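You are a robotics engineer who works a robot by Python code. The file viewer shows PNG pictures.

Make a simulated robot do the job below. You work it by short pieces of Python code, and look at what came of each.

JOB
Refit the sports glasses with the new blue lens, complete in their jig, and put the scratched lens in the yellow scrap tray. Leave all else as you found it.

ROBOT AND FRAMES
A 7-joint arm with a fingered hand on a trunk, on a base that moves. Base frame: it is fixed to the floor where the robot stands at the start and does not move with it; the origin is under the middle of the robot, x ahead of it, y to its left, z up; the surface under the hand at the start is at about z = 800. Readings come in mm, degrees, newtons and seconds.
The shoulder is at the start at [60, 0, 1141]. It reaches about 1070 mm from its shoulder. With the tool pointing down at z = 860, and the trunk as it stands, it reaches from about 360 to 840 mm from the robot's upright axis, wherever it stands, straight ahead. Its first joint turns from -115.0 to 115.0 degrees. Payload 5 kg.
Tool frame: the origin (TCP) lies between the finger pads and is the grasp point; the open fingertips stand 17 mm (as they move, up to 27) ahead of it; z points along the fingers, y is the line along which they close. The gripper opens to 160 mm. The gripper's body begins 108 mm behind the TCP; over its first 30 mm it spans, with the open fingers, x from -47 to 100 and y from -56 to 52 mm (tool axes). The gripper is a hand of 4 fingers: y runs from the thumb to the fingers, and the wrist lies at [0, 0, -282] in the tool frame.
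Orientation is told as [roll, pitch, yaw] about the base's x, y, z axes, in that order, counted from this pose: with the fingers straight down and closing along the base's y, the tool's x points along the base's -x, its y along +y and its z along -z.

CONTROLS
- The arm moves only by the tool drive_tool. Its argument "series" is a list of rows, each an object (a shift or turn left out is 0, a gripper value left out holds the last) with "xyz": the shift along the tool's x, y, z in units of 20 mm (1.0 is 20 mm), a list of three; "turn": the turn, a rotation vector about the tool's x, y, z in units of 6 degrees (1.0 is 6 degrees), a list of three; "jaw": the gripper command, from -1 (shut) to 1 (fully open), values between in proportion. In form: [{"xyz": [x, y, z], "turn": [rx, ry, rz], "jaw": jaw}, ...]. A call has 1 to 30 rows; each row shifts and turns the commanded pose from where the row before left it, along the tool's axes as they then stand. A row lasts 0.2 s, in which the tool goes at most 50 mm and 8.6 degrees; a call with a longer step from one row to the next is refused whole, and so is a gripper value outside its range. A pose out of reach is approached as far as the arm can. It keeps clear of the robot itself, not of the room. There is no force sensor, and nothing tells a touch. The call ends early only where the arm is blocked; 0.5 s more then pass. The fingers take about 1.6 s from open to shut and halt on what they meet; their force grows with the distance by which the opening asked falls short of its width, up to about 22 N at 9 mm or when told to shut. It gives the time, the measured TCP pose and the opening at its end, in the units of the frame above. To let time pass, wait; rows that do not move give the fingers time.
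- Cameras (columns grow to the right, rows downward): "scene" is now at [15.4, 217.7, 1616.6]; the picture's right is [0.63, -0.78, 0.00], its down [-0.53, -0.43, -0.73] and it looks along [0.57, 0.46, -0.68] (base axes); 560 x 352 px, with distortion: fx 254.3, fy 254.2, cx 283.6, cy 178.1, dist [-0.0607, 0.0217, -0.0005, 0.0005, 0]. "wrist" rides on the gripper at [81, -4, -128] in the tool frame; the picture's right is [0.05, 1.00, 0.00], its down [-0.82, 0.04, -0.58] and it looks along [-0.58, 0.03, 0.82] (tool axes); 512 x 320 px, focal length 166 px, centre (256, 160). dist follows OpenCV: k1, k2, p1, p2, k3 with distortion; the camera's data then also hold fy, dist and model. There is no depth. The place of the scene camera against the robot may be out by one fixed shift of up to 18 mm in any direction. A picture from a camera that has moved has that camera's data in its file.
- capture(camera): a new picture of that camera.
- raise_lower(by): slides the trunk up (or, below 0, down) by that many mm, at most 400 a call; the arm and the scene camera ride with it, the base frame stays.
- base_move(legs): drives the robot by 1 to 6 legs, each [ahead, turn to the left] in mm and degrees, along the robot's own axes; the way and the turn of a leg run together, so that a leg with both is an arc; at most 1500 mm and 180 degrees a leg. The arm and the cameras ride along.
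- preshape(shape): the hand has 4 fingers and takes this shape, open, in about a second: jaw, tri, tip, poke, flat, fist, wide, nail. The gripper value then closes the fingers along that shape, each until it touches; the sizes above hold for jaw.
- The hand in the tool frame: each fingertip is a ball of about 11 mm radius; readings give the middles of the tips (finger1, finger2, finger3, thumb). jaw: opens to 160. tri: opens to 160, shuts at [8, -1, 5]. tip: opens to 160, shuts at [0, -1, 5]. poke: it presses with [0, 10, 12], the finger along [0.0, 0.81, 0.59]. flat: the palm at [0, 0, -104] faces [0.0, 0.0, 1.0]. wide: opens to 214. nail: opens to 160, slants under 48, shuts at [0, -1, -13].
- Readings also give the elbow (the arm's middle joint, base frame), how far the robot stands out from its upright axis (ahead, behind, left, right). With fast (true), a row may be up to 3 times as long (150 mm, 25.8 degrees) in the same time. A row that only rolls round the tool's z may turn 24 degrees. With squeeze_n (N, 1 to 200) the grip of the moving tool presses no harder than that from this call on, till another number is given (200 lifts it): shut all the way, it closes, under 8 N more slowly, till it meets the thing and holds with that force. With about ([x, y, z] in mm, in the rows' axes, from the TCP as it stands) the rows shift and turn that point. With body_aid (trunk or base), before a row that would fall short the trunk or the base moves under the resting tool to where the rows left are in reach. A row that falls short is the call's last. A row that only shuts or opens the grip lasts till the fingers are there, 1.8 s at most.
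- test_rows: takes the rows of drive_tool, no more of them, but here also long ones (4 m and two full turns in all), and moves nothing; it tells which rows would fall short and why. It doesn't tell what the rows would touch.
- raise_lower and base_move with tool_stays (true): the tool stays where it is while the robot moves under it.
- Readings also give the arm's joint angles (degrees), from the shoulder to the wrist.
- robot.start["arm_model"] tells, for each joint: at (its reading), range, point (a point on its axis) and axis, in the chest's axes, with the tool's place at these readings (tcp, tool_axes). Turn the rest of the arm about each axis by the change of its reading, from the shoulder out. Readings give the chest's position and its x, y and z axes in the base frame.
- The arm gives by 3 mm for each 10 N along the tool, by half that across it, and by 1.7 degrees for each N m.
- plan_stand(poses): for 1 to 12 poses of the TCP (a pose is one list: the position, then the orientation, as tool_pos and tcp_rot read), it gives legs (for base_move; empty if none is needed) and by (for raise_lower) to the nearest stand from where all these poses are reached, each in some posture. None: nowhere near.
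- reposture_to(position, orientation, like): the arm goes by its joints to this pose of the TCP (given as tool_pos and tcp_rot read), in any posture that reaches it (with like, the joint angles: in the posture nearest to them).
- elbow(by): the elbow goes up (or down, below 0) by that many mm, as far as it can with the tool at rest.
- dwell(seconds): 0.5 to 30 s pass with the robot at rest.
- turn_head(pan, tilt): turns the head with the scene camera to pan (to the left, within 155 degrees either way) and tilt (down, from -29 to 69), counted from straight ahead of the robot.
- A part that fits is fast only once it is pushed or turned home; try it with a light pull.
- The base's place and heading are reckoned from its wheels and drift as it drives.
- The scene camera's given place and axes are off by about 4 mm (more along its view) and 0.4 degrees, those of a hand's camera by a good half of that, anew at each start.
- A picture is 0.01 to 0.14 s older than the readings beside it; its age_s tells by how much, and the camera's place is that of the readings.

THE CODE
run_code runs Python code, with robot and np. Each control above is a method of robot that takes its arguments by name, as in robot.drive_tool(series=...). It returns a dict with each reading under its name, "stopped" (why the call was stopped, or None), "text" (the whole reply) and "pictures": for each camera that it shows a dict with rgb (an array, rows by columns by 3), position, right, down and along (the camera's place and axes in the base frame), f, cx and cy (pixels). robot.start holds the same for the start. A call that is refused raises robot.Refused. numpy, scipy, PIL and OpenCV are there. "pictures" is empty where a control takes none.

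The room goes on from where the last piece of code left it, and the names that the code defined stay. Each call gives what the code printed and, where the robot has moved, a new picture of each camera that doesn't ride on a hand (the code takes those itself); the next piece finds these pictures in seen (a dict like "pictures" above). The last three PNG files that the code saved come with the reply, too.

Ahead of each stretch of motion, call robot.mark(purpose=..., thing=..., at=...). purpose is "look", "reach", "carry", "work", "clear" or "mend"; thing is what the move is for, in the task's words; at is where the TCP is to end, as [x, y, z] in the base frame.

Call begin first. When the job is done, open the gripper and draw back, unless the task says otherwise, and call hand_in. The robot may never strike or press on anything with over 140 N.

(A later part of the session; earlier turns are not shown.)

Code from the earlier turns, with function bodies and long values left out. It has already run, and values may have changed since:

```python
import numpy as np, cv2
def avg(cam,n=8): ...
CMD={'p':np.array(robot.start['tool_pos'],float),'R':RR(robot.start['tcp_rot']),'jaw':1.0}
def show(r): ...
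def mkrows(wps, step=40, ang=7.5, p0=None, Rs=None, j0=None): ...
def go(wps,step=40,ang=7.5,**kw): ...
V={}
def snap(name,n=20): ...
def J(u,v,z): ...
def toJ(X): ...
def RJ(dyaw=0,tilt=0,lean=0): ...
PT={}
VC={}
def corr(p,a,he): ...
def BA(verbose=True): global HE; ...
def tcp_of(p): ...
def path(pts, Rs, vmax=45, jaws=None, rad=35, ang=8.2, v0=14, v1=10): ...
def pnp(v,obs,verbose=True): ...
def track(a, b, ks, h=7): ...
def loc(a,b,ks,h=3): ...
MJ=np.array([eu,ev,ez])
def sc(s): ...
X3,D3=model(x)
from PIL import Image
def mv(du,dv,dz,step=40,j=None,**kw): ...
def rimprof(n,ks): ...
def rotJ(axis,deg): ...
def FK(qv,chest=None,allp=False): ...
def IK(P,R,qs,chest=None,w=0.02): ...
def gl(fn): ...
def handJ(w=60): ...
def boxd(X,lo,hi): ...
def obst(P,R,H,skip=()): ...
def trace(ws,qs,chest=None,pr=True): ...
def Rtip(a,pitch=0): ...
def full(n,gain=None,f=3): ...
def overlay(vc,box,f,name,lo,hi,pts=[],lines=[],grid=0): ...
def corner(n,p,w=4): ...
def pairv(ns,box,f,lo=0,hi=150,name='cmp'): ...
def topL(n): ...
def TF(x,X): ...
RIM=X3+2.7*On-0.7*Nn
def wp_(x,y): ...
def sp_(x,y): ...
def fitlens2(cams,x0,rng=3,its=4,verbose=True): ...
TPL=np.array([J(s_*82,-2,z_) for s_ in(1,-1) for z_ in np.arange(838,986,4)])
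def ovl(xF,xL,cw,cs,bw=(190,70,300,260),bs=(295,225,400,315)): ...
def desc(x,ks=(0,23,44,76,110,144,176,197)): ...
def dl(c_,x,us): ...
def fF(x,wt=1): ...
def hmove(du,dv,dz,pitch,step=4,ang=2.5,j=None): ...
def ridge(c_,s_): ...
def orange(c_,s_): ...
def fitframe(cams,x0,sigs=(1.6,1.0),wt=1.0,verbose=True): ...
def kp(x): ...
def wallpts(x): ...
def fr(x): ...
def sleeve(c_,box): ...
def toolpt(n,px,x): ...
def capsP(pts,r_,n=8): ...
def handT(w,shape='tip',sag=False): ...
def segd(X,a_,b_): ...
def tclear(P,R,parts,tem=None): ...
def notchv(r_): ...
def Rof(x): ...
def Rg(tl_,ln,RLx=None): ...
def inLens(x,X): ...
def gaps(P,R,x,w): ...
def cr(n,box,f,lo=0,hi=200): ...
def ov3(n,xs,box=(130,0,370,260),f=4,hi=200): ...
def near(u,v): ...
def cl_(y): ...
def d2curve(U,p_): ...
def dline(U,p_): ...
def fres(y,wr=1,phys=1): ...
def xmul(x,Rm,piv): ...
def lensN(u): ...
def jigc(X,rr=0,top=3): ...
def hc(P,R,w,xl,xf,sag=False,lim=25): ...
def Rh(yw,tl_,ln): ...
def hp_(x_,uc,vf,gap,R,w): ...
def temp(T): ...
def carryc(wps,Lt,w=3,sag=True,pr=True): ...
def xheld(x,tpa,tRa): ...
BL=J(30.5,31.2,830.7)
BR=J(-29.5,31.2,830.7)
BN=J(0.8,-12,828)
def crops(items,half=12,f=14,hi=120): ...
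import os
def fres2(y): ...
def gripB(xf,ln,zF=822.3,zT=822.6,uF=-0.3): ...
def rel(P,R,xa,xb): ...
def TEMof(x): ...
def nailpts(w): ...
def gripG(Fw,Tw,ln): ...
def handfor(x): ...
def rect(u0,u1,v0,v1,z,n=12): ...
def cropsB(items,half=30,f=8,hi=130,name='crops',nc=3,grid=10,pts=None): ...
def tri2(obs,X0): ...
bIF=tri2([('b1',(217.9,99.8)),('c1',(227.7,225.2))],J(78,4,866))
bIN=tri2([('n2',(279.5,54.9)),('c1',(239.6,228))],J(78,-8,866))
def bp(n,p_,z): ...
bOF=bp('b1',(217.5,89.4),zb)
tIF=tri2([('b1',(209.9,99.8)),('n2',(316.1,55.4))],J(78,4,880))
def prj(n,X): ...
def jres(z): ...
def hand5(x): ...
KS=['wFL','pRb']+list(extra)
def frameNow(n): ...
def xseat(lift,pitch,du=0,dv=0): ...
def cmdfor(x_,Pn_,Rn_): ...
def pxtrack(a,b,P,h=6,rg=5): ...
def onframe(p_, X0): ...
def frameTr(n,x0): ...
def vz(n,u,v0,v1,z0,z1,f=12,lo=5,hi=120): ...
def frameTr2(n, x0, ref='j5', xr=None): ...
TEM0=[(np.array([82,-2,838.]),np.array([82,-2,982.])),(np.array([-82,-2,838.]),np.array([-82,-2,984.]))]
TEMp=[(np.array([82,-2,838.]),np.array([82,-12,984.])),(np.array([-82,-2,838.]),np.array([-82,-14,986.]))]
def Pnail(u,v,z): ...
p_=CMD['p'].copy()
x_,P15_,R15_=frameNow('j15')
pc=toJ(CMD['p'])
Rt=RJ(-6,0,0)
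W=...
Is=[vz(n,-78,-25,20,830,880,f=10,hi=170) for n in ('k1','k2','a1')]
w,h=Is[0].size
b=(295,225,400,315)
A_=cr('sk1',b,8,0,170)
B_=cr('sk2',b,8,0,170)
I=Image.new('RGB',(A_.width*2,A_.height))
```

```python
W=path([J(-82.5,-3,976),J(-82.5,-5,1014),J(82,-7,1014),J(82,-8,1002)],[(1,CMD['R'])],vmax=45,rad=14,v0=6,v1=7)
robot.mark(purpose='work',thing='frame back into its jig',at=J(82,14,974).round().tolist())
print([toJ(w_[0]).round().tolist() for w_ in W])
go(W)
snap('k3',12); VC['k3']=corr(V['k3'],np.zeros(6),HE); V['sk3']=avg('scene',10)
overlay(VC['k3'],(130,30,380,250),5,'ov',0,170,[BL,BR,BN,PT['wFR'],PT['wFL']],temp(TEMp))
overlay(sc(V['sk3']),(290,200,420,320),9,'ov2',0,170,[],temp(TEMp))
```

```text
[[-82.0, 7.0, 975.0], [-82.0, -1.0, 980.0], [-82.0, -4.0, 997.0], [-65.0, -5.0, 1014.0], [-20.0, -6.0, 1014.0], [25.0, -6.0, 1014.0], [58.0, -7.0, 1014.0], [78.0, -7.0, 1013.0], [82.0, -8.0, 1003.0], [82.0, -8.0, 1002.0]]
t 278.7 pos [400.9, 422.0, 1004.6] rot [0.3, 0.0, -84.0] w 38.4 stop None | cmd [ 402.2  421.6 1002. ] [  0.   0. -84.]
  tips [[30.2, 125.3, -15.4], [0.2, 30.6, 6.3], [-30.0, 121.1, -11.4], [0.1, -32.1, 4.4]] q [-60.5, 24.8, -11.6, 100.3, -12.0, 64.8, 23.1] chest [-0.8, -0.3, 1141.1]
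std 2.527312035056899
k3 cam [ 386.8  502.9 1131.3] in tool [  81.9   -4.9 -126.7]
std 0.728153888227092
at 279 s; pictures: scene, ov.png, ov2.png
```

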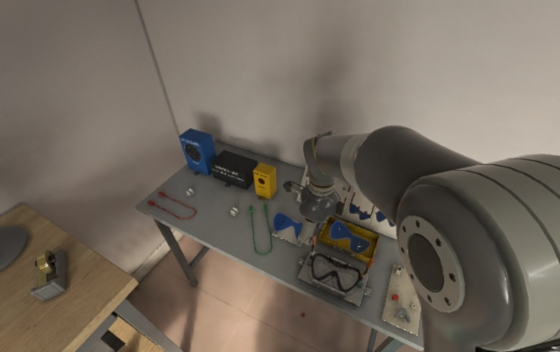

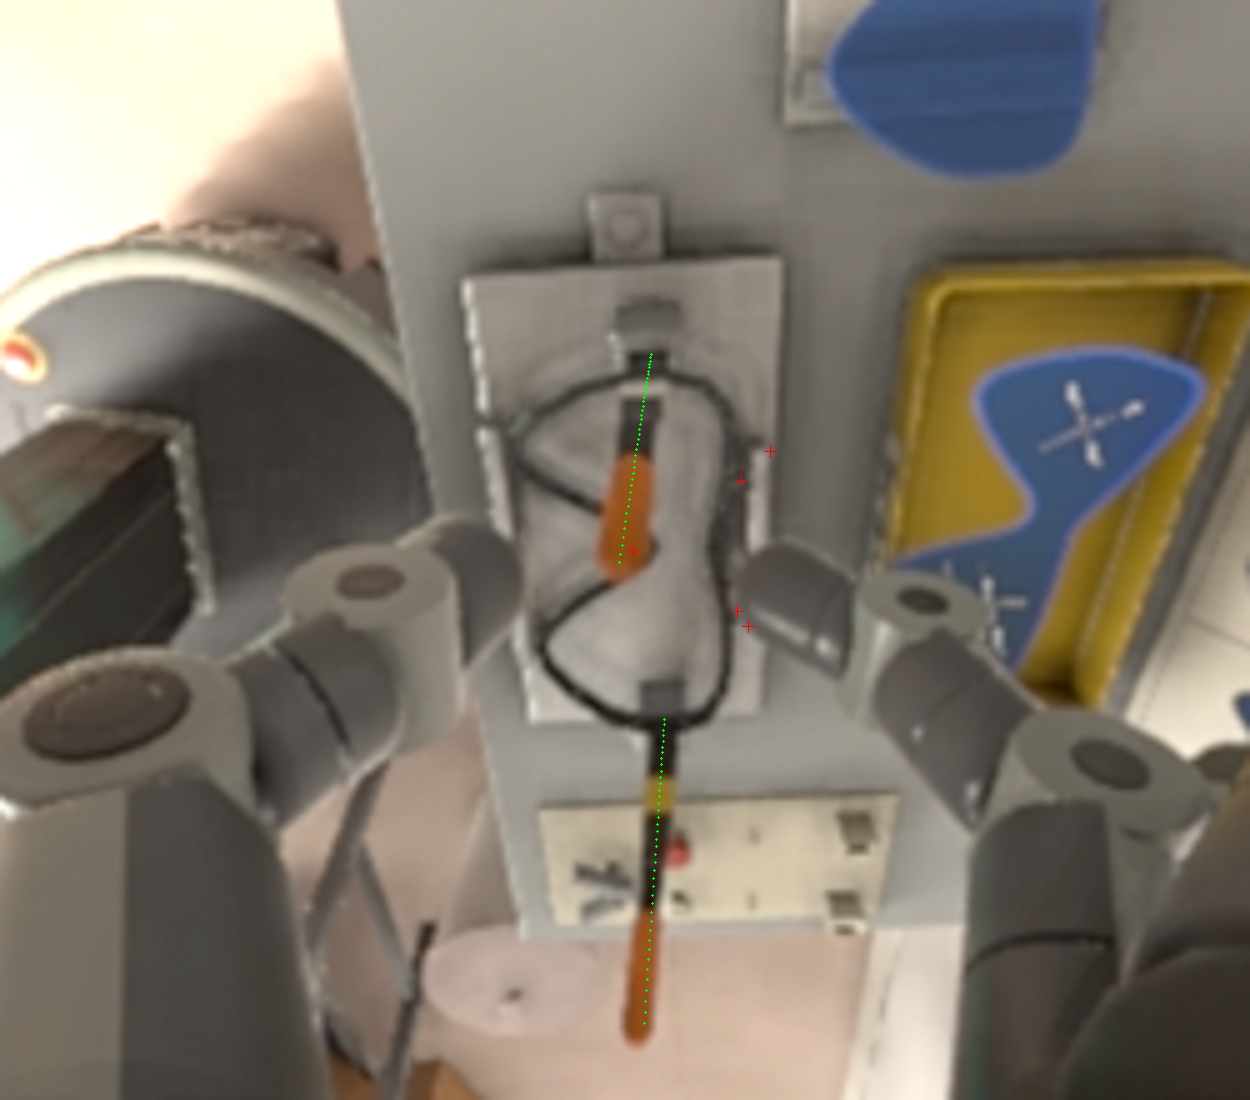

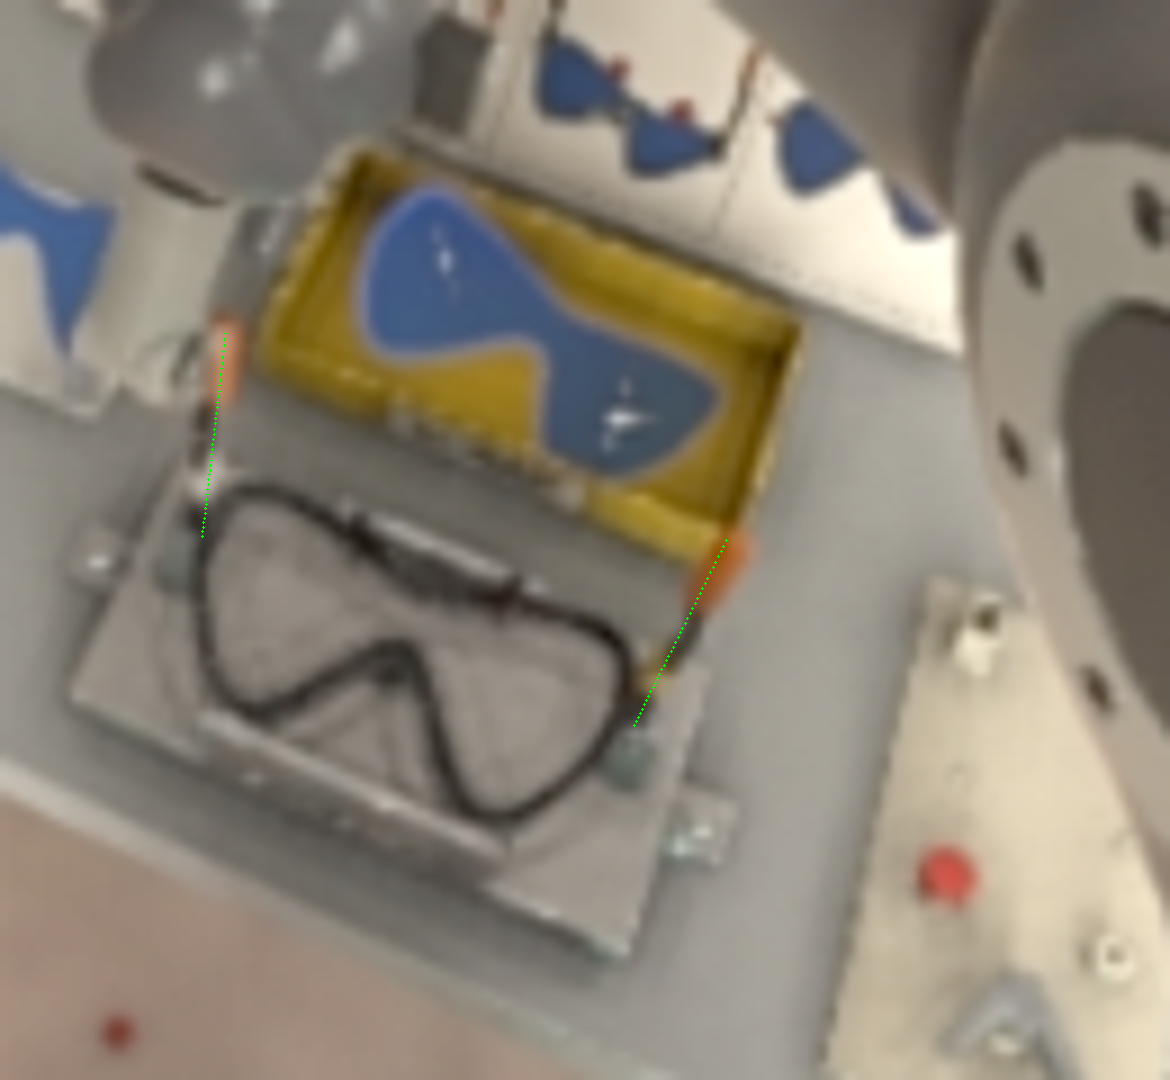

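```python
import inspect
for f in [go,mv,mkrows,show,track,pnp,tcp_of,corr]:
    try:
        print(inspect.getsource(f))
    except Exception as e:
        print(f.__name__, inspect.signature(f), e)
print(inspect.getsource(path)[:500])
p=snap('m1',20); full('m1')
s=avg('scene',20); S_m1=s
Image.fromarray(s['rgb']).resize((1680,1056),Image.LANCZOS).save('/tmp/scene.png')
```

```text
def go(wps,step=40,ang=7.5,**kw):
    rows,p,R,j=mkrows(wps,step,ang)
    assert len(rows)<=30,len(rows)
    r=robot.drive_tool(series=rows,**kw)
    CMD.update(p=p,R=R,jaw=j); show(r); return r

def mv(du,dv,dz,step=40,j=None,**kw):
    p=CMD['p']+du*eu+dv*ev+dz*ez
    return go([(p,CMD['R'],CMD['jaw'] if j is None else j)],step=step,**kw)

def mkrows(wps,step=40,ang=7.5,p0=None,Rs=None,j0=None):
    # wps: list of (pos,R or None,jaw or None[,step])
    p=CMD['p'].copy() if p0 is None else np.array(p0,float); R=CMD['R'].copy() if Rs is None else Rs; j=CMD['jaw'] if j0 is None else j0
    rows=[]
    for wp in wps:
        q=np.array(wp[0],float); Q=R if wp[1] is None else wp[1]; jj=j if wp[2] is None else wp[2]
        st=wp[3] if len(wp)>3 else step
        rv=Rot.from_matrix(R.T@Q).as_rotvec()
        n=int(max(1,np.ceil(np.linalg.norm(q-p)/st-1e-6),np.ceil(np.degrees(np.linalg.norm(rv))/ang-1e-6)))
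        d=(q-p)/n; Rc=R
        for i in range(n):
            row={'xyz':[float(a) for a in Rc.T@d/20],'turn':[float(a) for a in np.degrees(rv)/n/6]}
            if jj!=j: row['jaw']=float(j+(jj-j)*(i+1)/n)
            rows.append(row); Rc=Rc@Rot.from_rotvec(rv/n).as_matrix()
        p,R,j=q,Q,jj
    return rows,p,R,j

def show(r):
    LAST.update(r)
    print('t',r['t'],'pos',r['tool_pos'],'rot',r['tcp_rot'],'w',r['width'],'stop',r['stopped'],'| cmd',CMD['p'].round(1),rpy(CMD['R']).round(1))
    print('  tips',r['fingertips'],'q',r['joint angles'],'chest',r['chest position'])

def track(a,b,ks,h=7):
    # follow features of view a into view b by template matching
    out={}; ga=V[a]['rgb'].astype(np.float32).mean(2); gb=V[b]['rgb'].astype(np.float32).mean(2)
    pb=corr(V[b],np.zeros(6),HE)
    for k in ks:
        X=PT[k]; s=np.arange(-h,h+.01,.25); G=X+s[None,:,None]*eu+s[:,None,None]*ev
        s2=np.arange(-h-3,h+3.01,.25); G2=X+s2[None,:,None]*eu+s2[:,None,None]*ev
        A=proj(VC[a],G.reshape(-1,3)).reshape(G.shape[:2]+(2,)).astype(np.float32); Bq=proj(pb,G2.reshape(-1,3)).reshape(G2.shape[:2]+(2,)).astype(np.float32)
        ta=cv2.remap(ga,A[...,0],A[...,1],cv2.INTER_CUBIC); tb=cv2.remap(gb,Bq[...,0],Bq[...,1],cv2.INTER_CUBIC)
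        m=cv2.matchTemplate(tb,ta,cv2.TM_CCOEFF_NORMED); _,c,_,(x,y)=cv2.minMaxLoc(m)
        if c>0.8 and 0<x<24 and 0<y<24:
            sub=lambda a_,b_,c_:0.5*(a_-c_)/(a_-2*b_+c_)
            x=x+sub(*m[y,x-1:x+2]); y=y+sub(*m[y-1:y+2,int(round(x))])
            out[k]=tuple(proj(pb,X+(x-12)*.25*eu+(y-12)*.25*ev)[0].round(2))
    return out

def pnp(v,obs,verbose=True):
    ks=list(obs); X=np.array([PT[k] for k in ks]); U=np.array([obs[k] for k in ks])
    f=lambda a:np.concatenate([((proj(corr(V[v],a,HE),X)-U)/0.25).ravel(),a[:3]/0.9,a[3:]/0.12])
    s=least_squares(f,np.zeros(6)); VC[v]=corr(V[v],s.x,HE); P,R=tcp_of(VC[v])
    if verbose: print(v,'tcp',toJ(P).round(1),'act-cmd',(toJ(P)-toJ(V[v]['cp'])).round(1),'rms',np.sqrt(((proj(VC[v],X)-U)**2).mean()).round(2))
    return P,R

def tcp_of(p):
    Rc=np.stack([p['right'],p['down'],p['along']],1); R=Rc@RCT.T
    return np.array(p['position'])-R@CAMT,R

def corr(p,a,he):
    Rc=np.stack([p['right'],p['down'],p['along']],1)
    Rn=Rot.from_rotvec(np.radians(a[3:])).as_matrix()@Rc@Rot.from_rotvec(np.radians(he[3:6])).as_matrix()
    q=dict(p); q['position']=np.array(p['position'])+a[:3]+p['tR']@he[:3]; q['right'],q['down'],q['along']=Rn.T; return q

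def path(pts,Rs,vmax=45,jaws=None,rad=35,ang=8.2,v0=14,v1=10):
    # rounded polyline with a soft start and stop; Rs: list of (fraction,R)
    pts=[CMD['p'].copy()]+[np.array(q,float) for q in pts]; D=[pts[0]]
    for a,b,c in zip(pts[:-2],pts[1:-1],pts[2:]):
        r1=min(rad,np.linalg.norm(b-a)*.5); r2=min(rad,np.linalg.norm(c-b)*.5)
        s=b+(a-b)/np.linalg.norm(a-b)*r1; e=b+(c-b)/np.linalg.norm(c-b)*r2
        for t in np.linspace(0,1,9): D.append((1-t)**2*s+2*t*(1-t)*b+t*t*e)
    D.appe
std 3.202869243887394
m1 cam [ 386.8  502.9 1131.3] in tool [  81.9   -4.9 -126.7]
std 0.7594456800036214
at 279 s; pictures: full.png, scene.png
```

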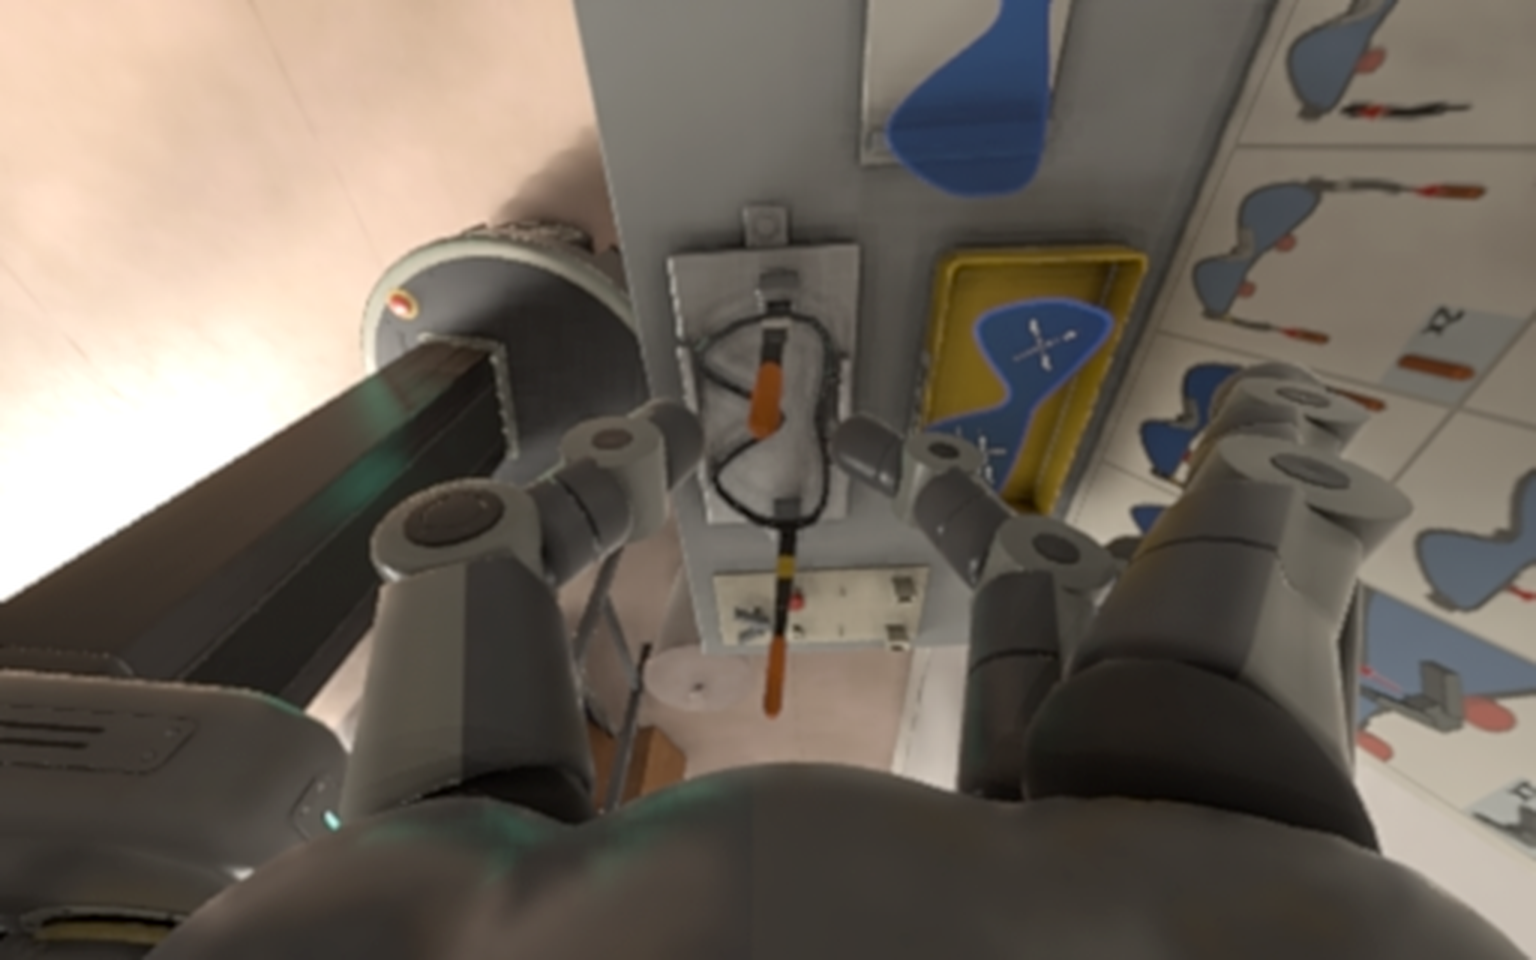

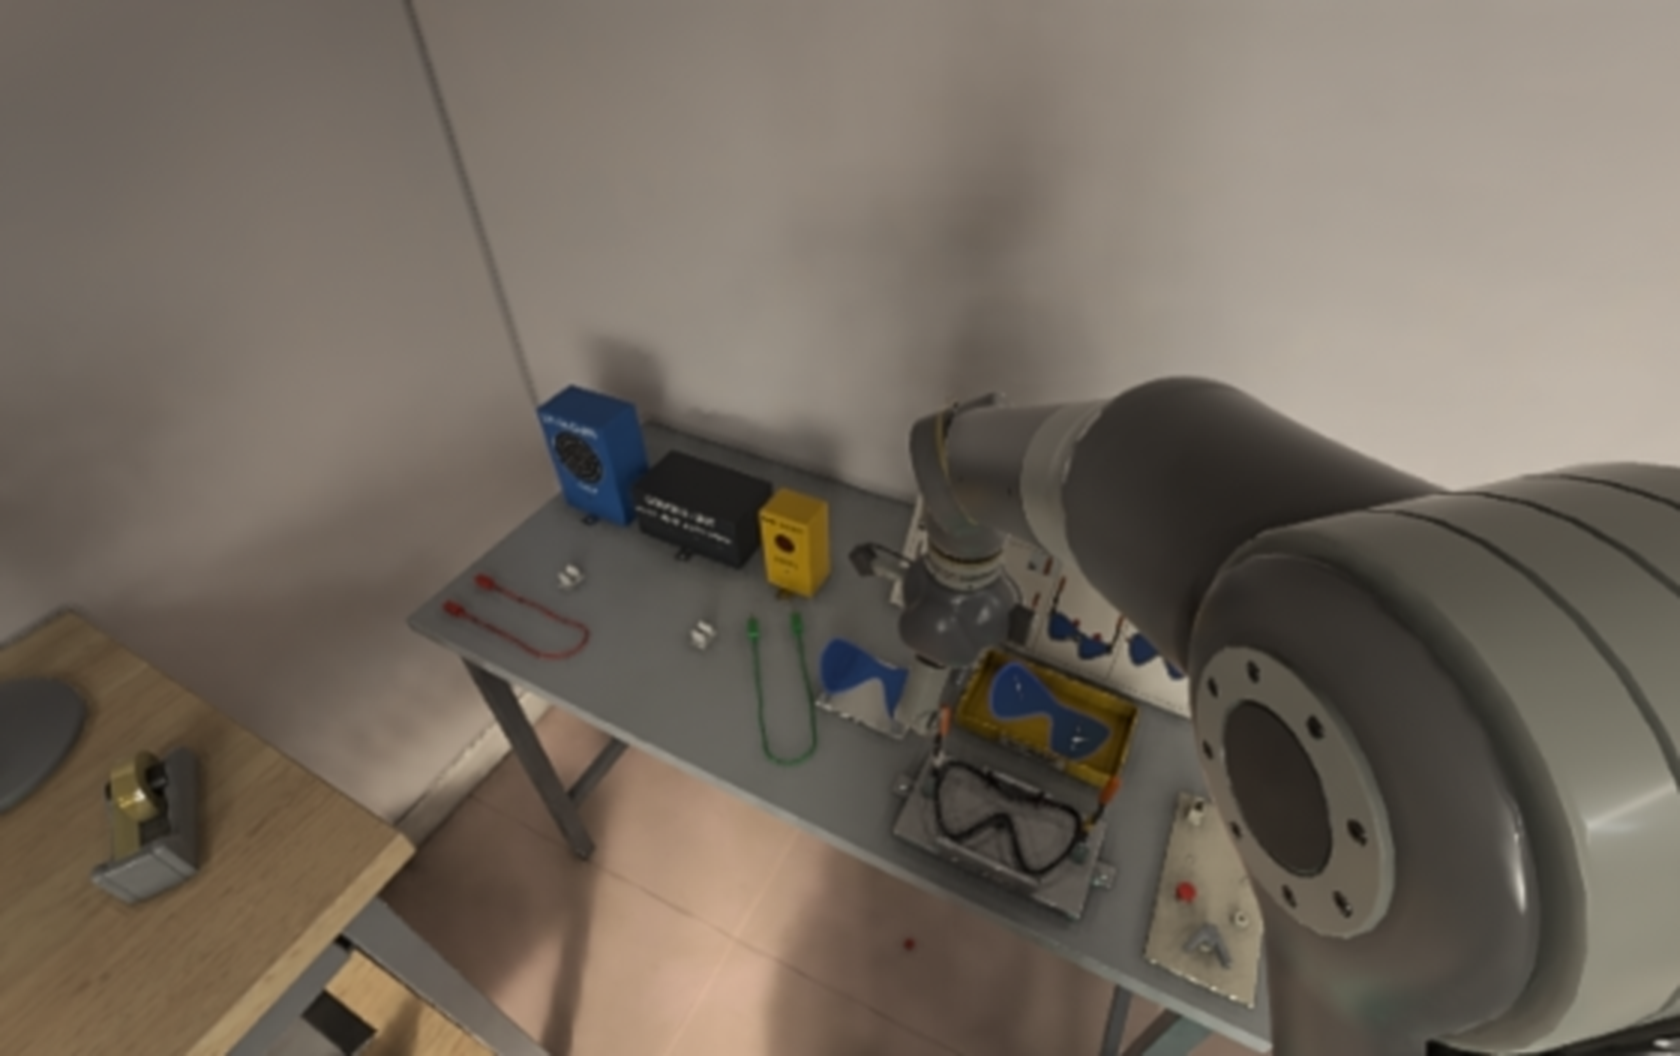

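```python
robot.mark(purpose="mend",thing="glasses' frame back into its jig",at=[float(a) for a in J(82,13,974)])
R_=CMD['R']
r=go([(J(82,-8,985),R_,None,12),(J(82,-6,974),R_,None,8),(J(82,2,974),R_,None,3),(J(82,13,974),R_,None,2)])
snap('m2',20); VC['m2']=corr(V['m2'],np.zeros(6),HE)
full('m2')
s=avg('scene',20); S_m2=s
overlay(sc(s),(280,215,400,320),10,'sc',0,200,[BL,BR,BN],[])
```

```text
t 281.7 pos [422.6, 426.3, 976.1] rot [0.3, 0.0, -84.0] w 38.4 stop None | cmd [422.8 426.  974. ] [  0.   0. -84.]
  tips [[30.2, 125.3, -15.4], [0.2, 30.6, 6.3], [-30.0, 121.1, -11.4], [0.1, -32.1, 4.4]] q [-59.7, 29.1, -12.8, 98.2, -9.3, 62.4, 21.0] chest [0.0, -1.3, 1139.7]
std 4.988659664946923
m2 cam [ 408.9  507.  1103.2] in tool [  81.7   -4.5 -127.1]
std 0.7596035575153872
at 282 s; pictures: scene, full.png, sc.png
```

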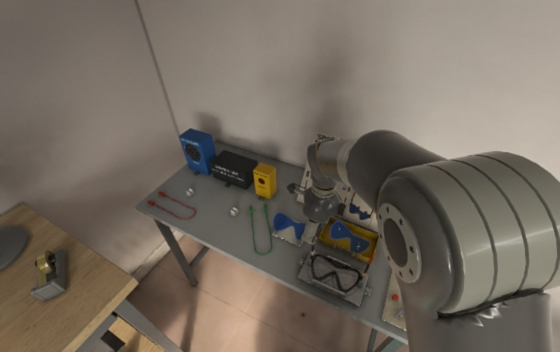

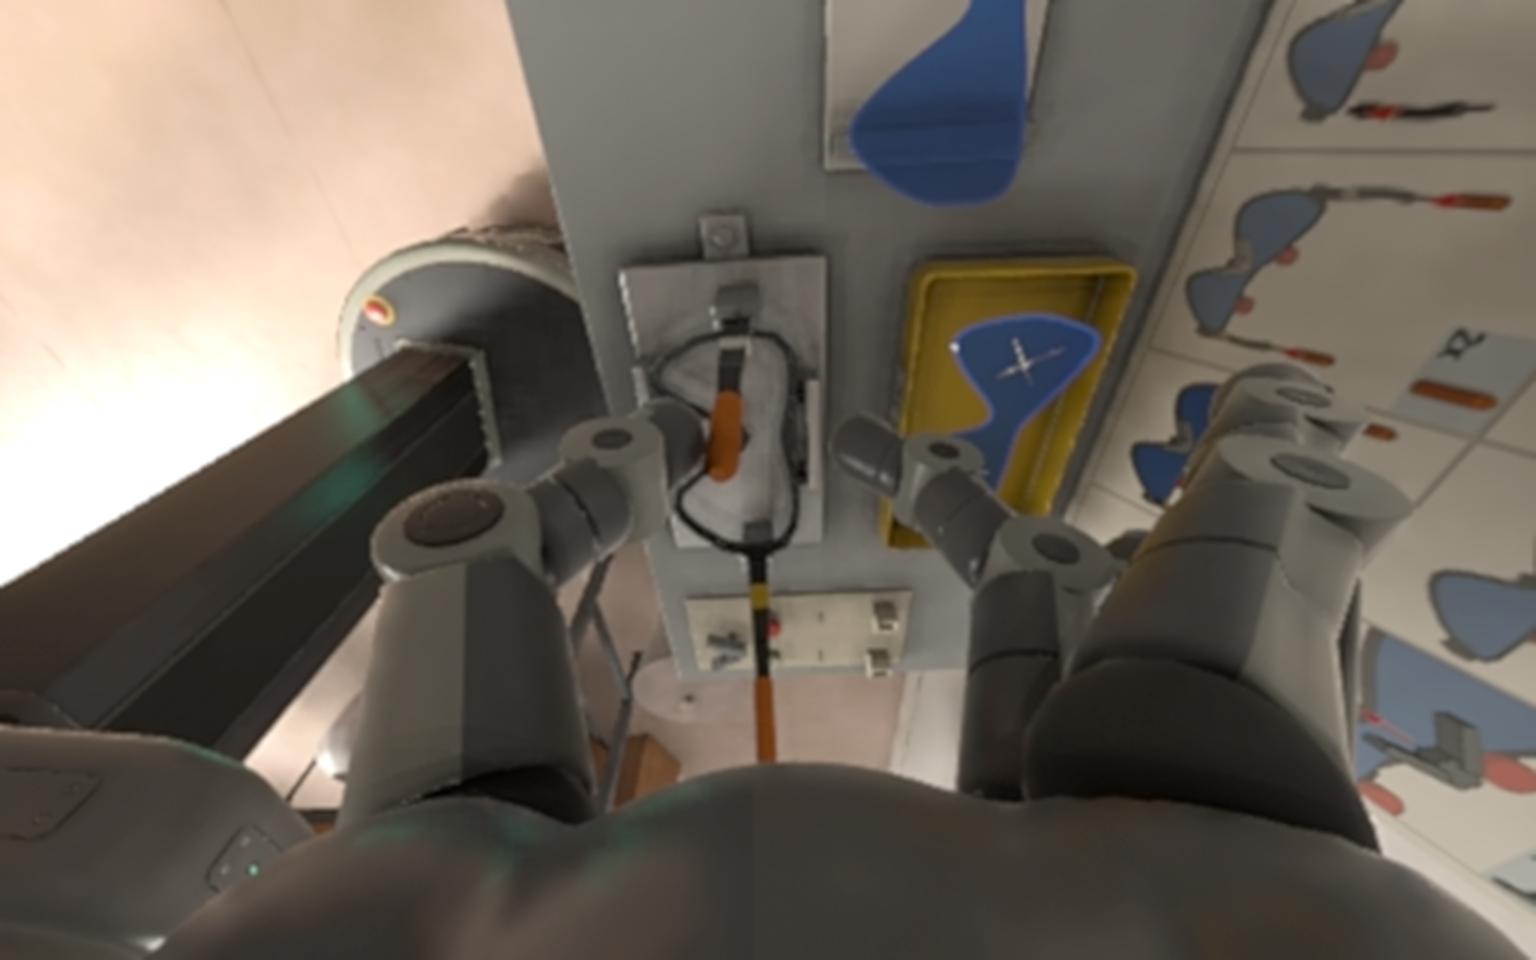

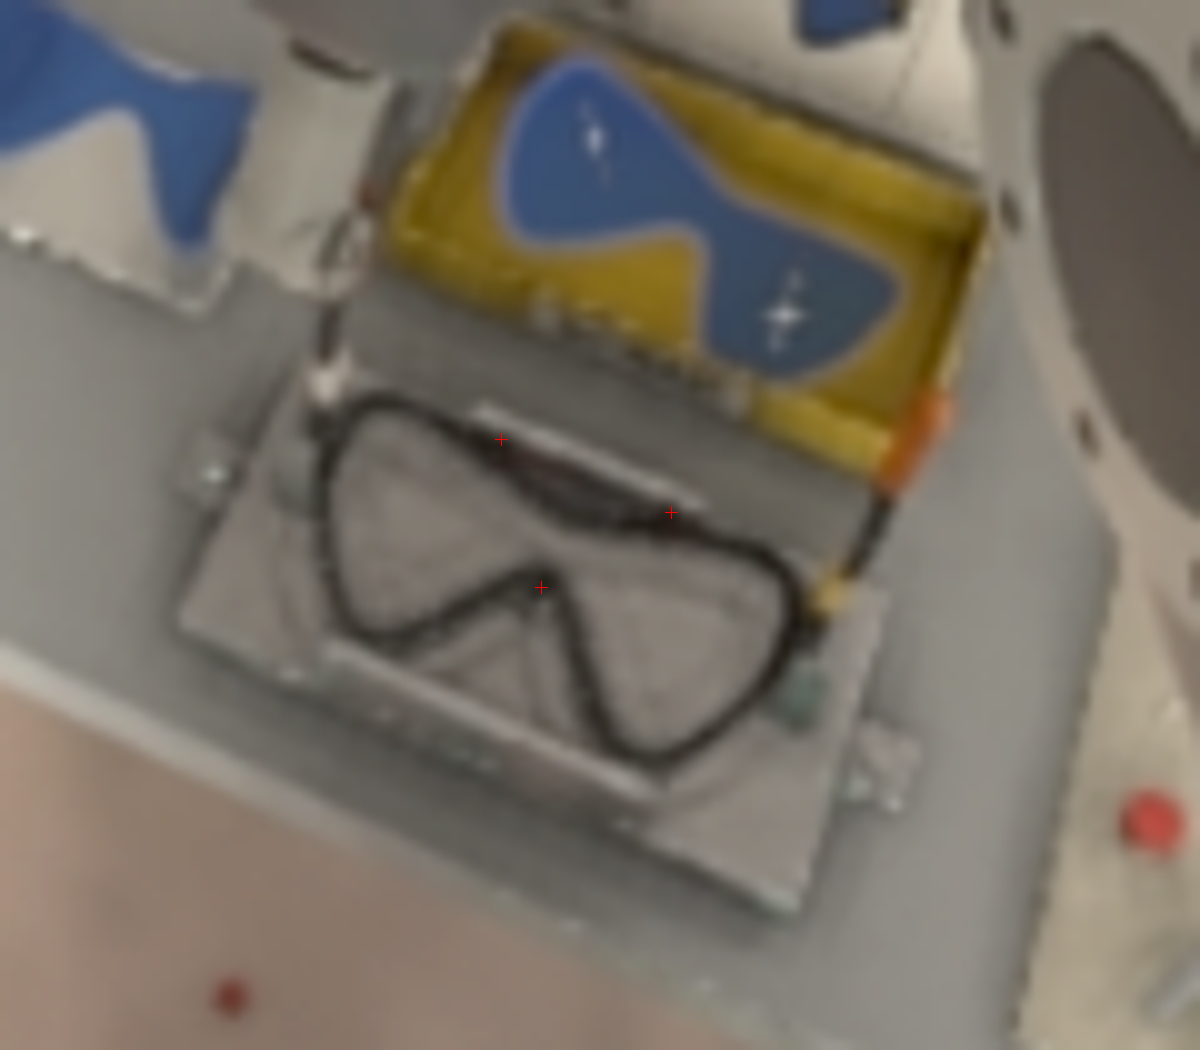

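```python
print(KS)
try:
    loc('j5','m2',KS,4)
except Exception as e: print(e)
try:
    loc('j5','m1',KS,4)
except Exception as e: print(e)
cropsB([('m1',J(0,0,825)),('m2',J(0,0,825))],half=56,f=8,hi=170,nc=2,grid=0,pts=lambda n:[BL,BR,BN])
a=overlay(sc(S_m1),(295,240,375,305),9,'t1',0,200,[],[]); b=overlay(sc(S_m2),(295,240,375,305),9,'t1',0,200,[],[])
I=Image.new('RGB',(a.width*2,a.height)); I.paste(a,(0,0)); I.paste(b,(a.width,0)); I.save('/tmp/sc2.png')
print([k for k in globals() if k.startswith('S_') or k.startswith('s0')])
```

```text
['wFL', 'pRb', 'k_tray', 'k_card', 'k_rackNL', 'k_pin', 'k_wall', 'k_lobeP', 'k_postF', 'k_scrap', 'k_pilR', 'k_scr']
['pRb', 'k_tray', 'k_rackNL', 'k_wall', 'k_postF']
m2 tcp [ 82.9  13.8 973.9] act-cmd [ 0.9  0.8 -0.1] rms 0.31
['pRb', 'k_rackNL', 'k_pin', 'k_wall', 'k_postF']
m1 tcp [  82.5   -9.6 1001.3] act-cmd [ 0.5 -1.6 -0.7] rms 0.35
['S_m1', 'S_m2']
at 282 s; pictures: crops.png, t1.png, sc2.png
```

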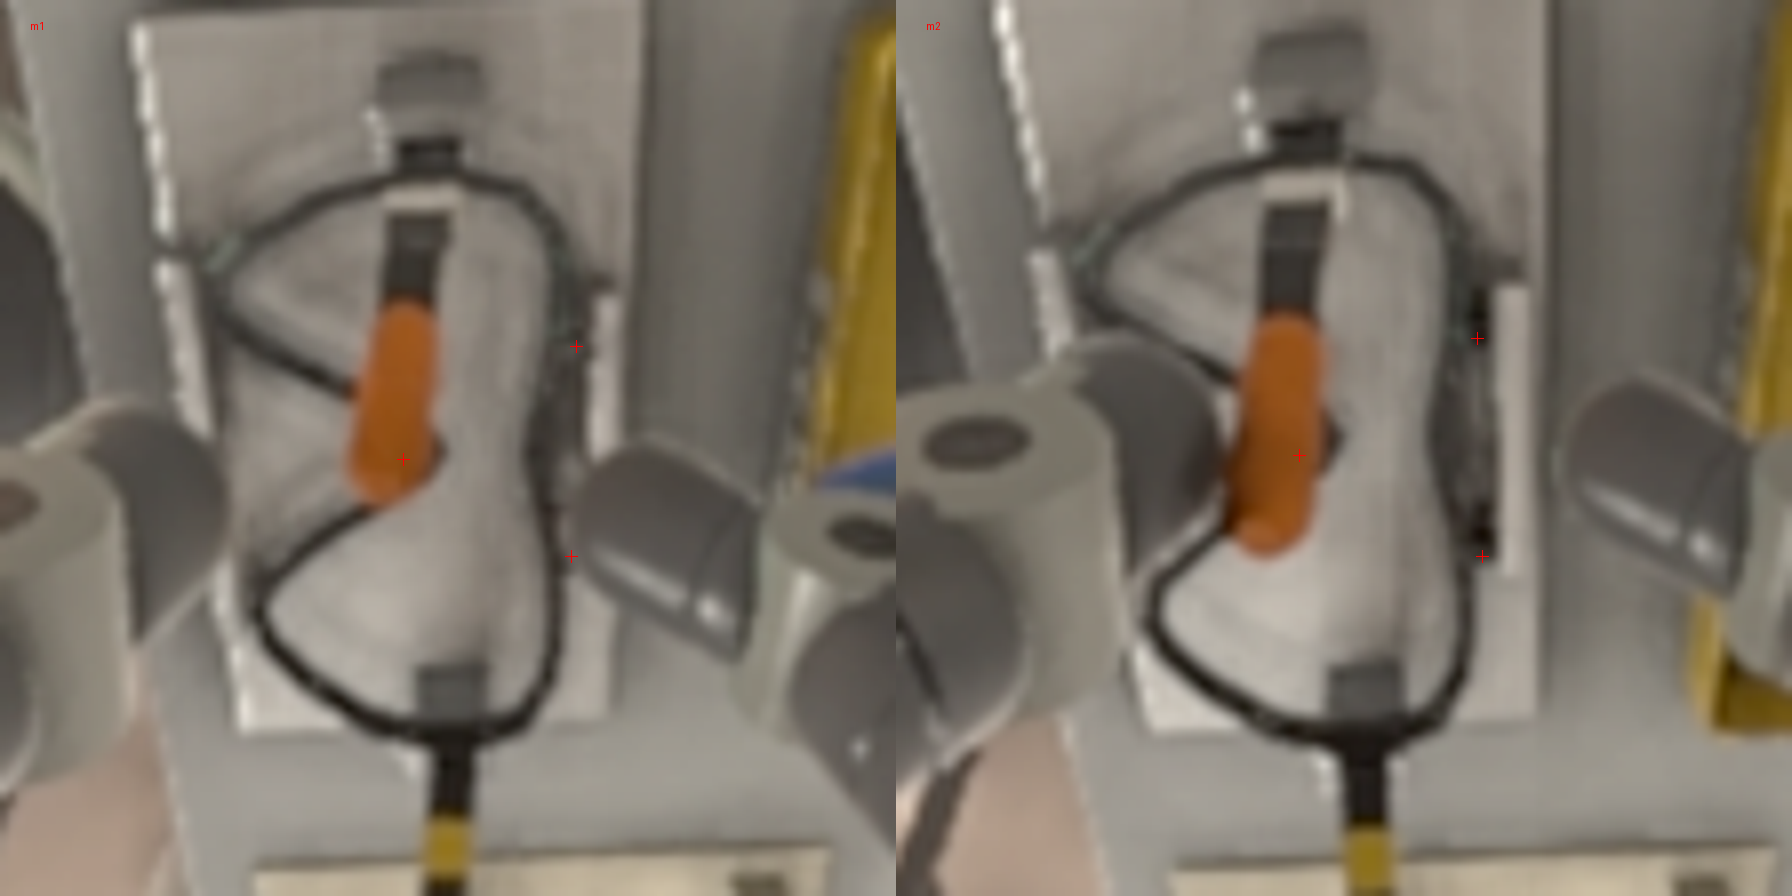

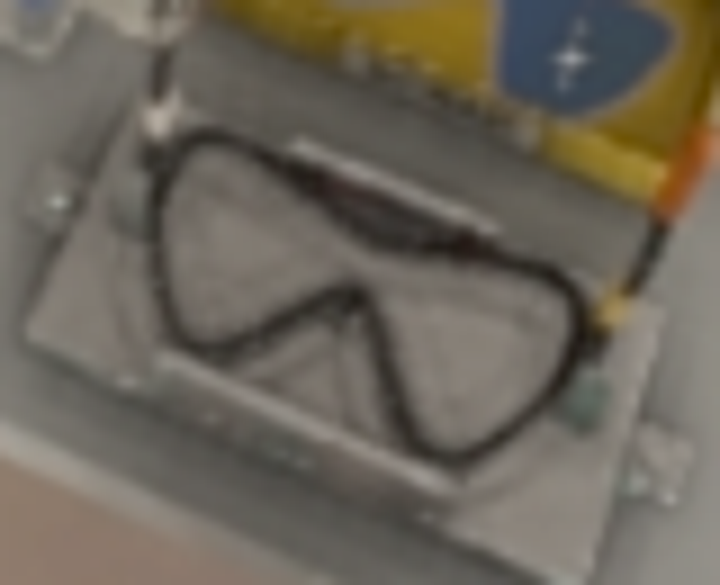

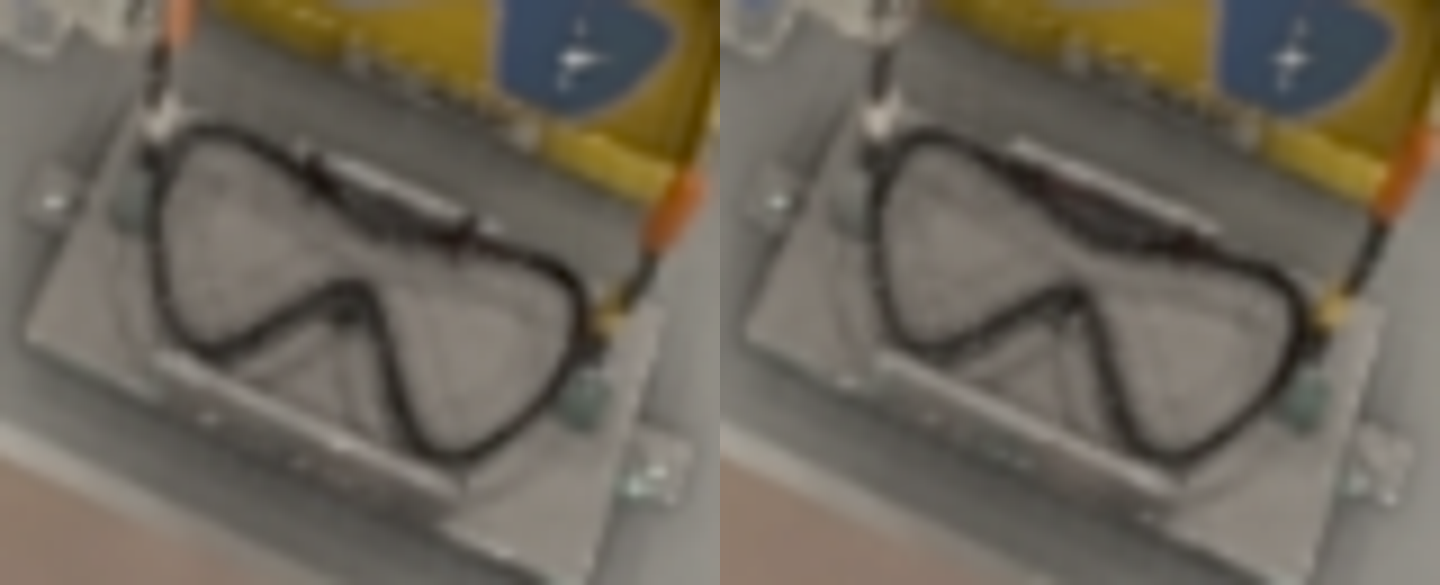

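```python
print([ (toJ(np.array(t[0])) if False else np.round(t[0],1),np.round(t[1],1)) for t in TEM0])
L0=[np.array([J(*(np.array(t[0])*(1-s)+np.array(t[1])*s)) for s in np.linspace(0,1,15)]) for t in TEM0]
I1=overlay(VC['m2'],(200,85,300,265),7,'t1',0,170,[BL,BR,BN],L0+[RIM if np.ndim(RIM)==2 and RIM[:,0].mean()>200 else X3])
I2=overlay(sc(S_m2),(300,225,385,305),12,'t2',0,200,[BL,BR,BN],L0)
os.remove('/tmp/t1.png'); os.remove('/tmp/t2.png')
I=Image.new('RGB',(I1.width+I2.width,max(I1.height,I2.height))); I.paste(I1,(0,0)); I.paste(I2,(I1.width,0)); I.save('/tmp/sc2.png')
a=vz('m2',-80,-25,25,835,885); b=vz('m1',-80,-25,25,835,885); c=vz('d1',-80,-25,25,835,885)
I=Image.new('RGB',(a.width*3,a.height)); I.paste(a,(0,0)); I.paste(b,(a.width,0)); I.paste(c,(2*a.width,0)); I.save('/tmp/vz.png')
```

```text
[(array([ 82.,  -2., 838.]), array([ 82.,  -2., 982.])), (array([-82.,  -2., 838.]), array([-82.,  -2., 984.]))]
at 282 s; pictures: sc2.png, vz.png
```

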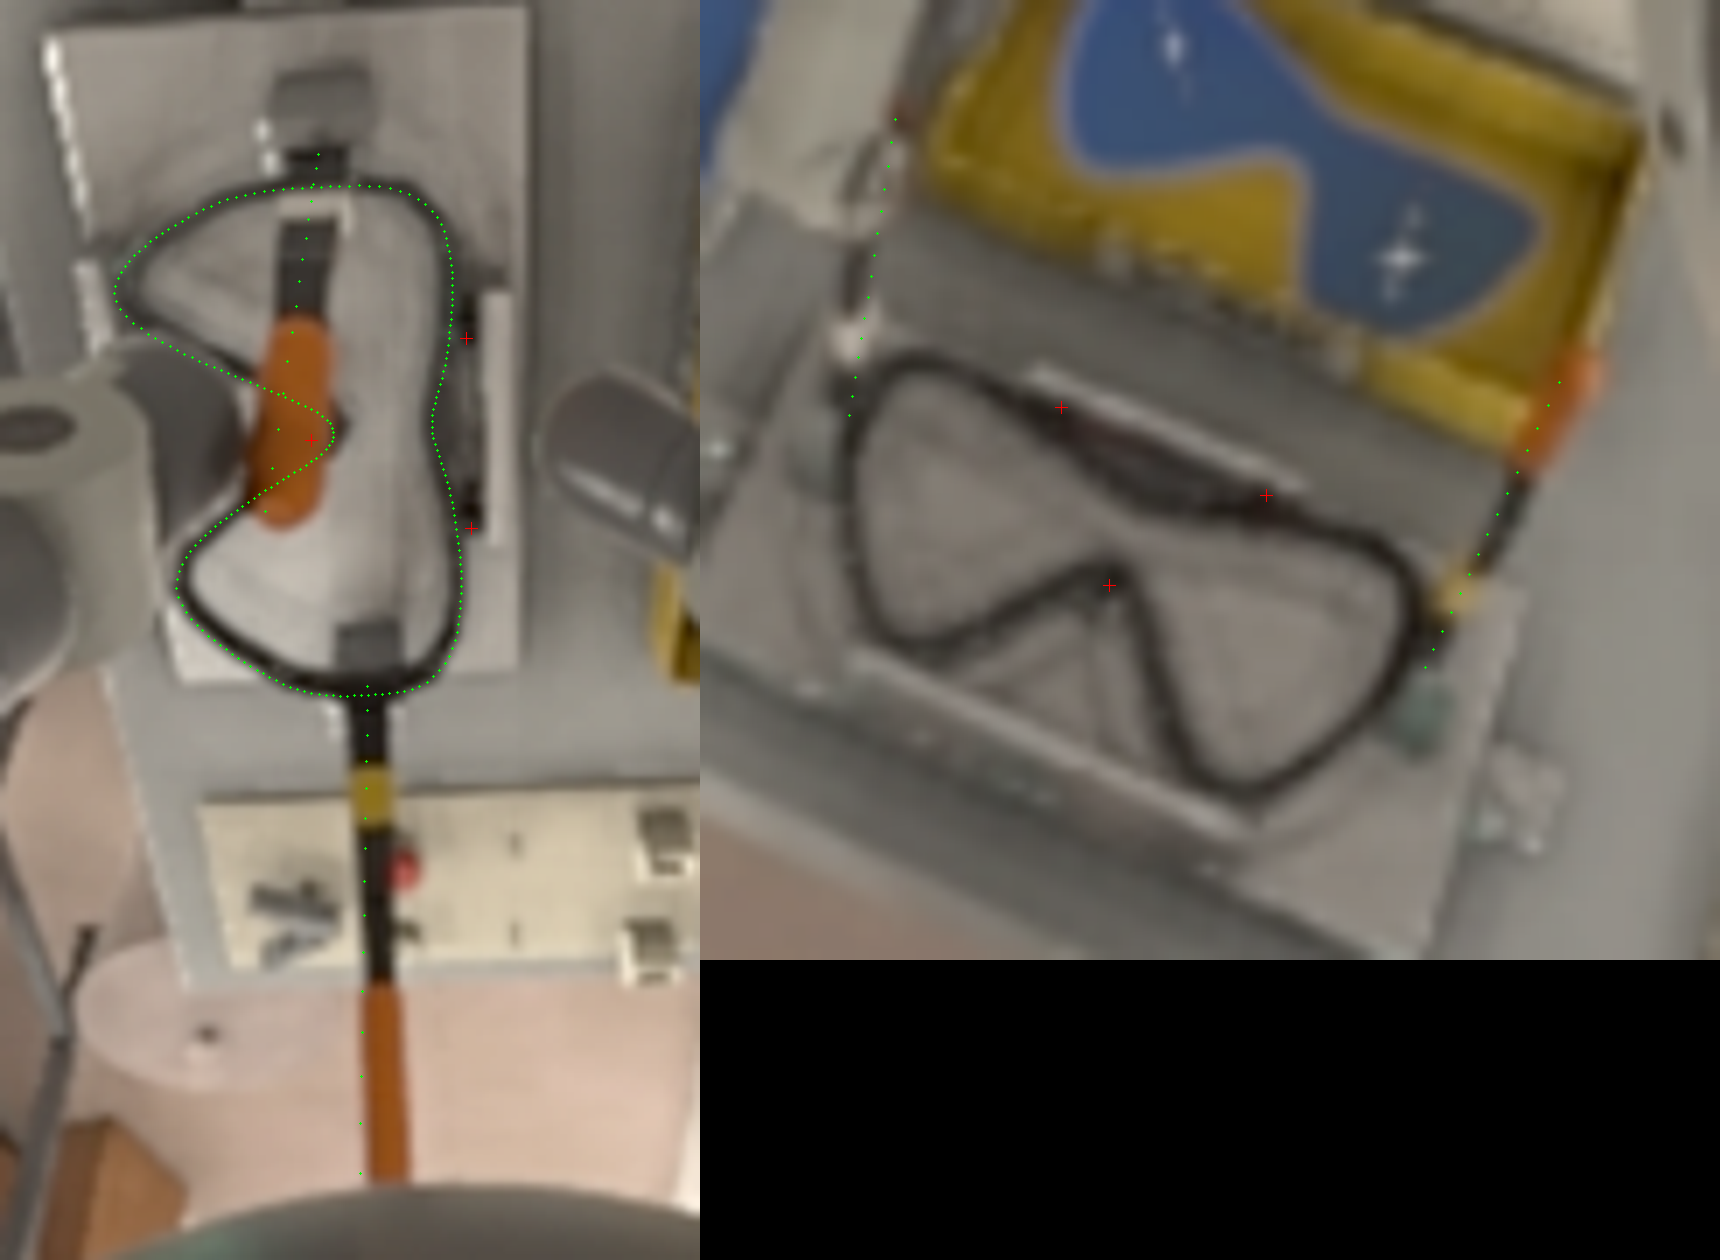

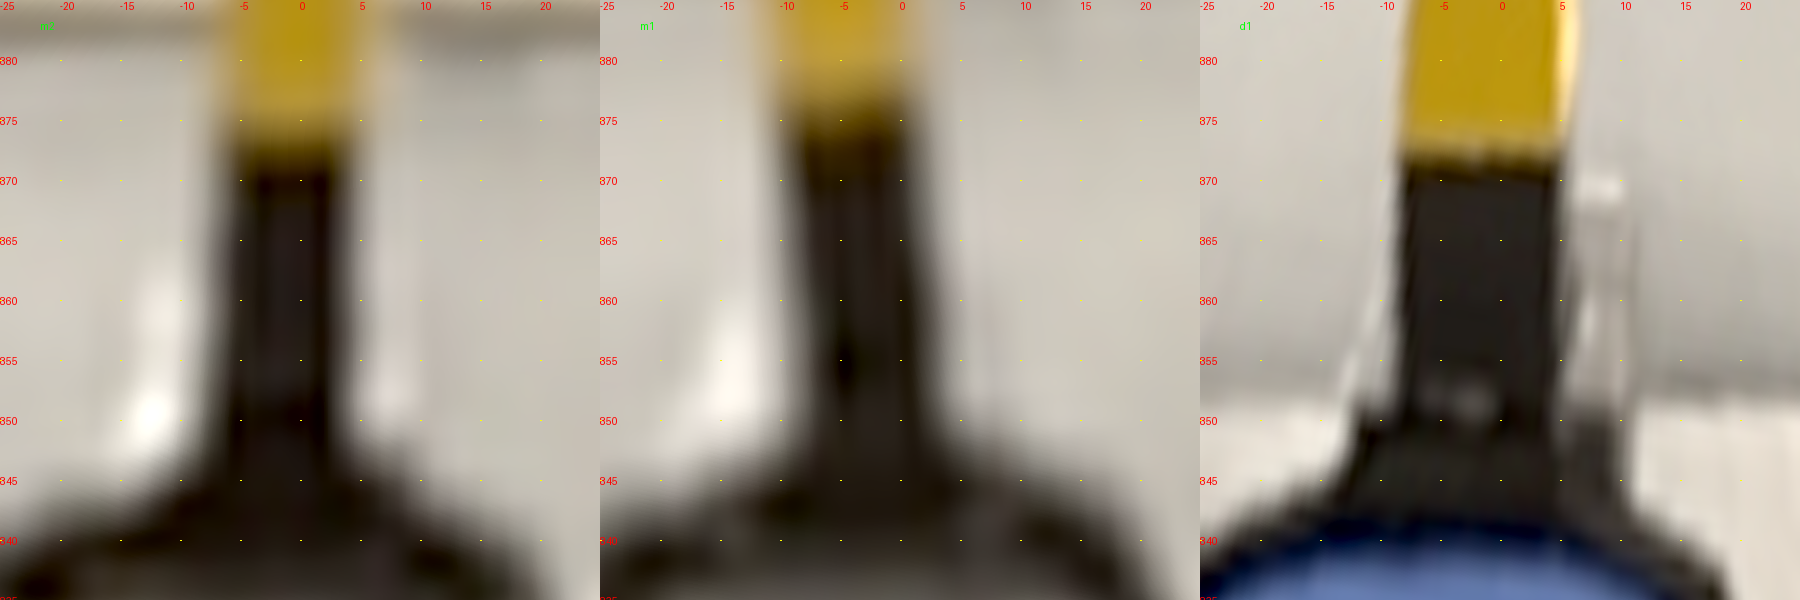

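```python
robot.mark(purpose="mend",thing="loose right temple",at=[float(a) for a in J(-81.5,0,972)])
w=path([J(74,2,975),J(-81.5,0,972)],[(0.8,RJ(0,0,0))],vmax=36,rad=8,v0=6,v1=6)
r=go(w)
snap('m3',20)
try: loc('j5','m3',KS,4)
except Exception as e: print(e); VC['m3']=corr(V['m3'],np.zeros(6),HE)
full('m3')
s=avg('scene',20); S_m3=s
overlay(VC['m3'],(215,70,295,180),10,'t1',0,170,[J(-81,-2,985),J(-82,-2,854)],L0)
```

```text
t 284.0 pos [443.4, 264.5, 973.7] rot [0.0, 0.1, -78.2] w 37.8 stop None | cmd [444.  263.4 972. ] [  0.   0. -78.]
  tips [[30.2, 125.3, -15.4], [0.2, 30.6, 6.3], [-30.0, 121.1, -11.4], [0.1, -32.1, 4.4]] q [-46.9, 18.0, -14.1, 116.1, -8.2, 54.3, 3.0] chest [-0.1, -1.5, 1139.7]
std 3.396261882725411
m3 cam [ 423.   343.  1099.1] in tool [  81.2   -3.9 -125.3]
['k_tray', 'k_wall']
m3 tcp [-79.   -0.3 971.1] act-cmd [ 2.5 -0.3 -0.9] rms 0.12
std 0.7593305036118507
at 284 s; pictures: scene, full.png, t1.png
```

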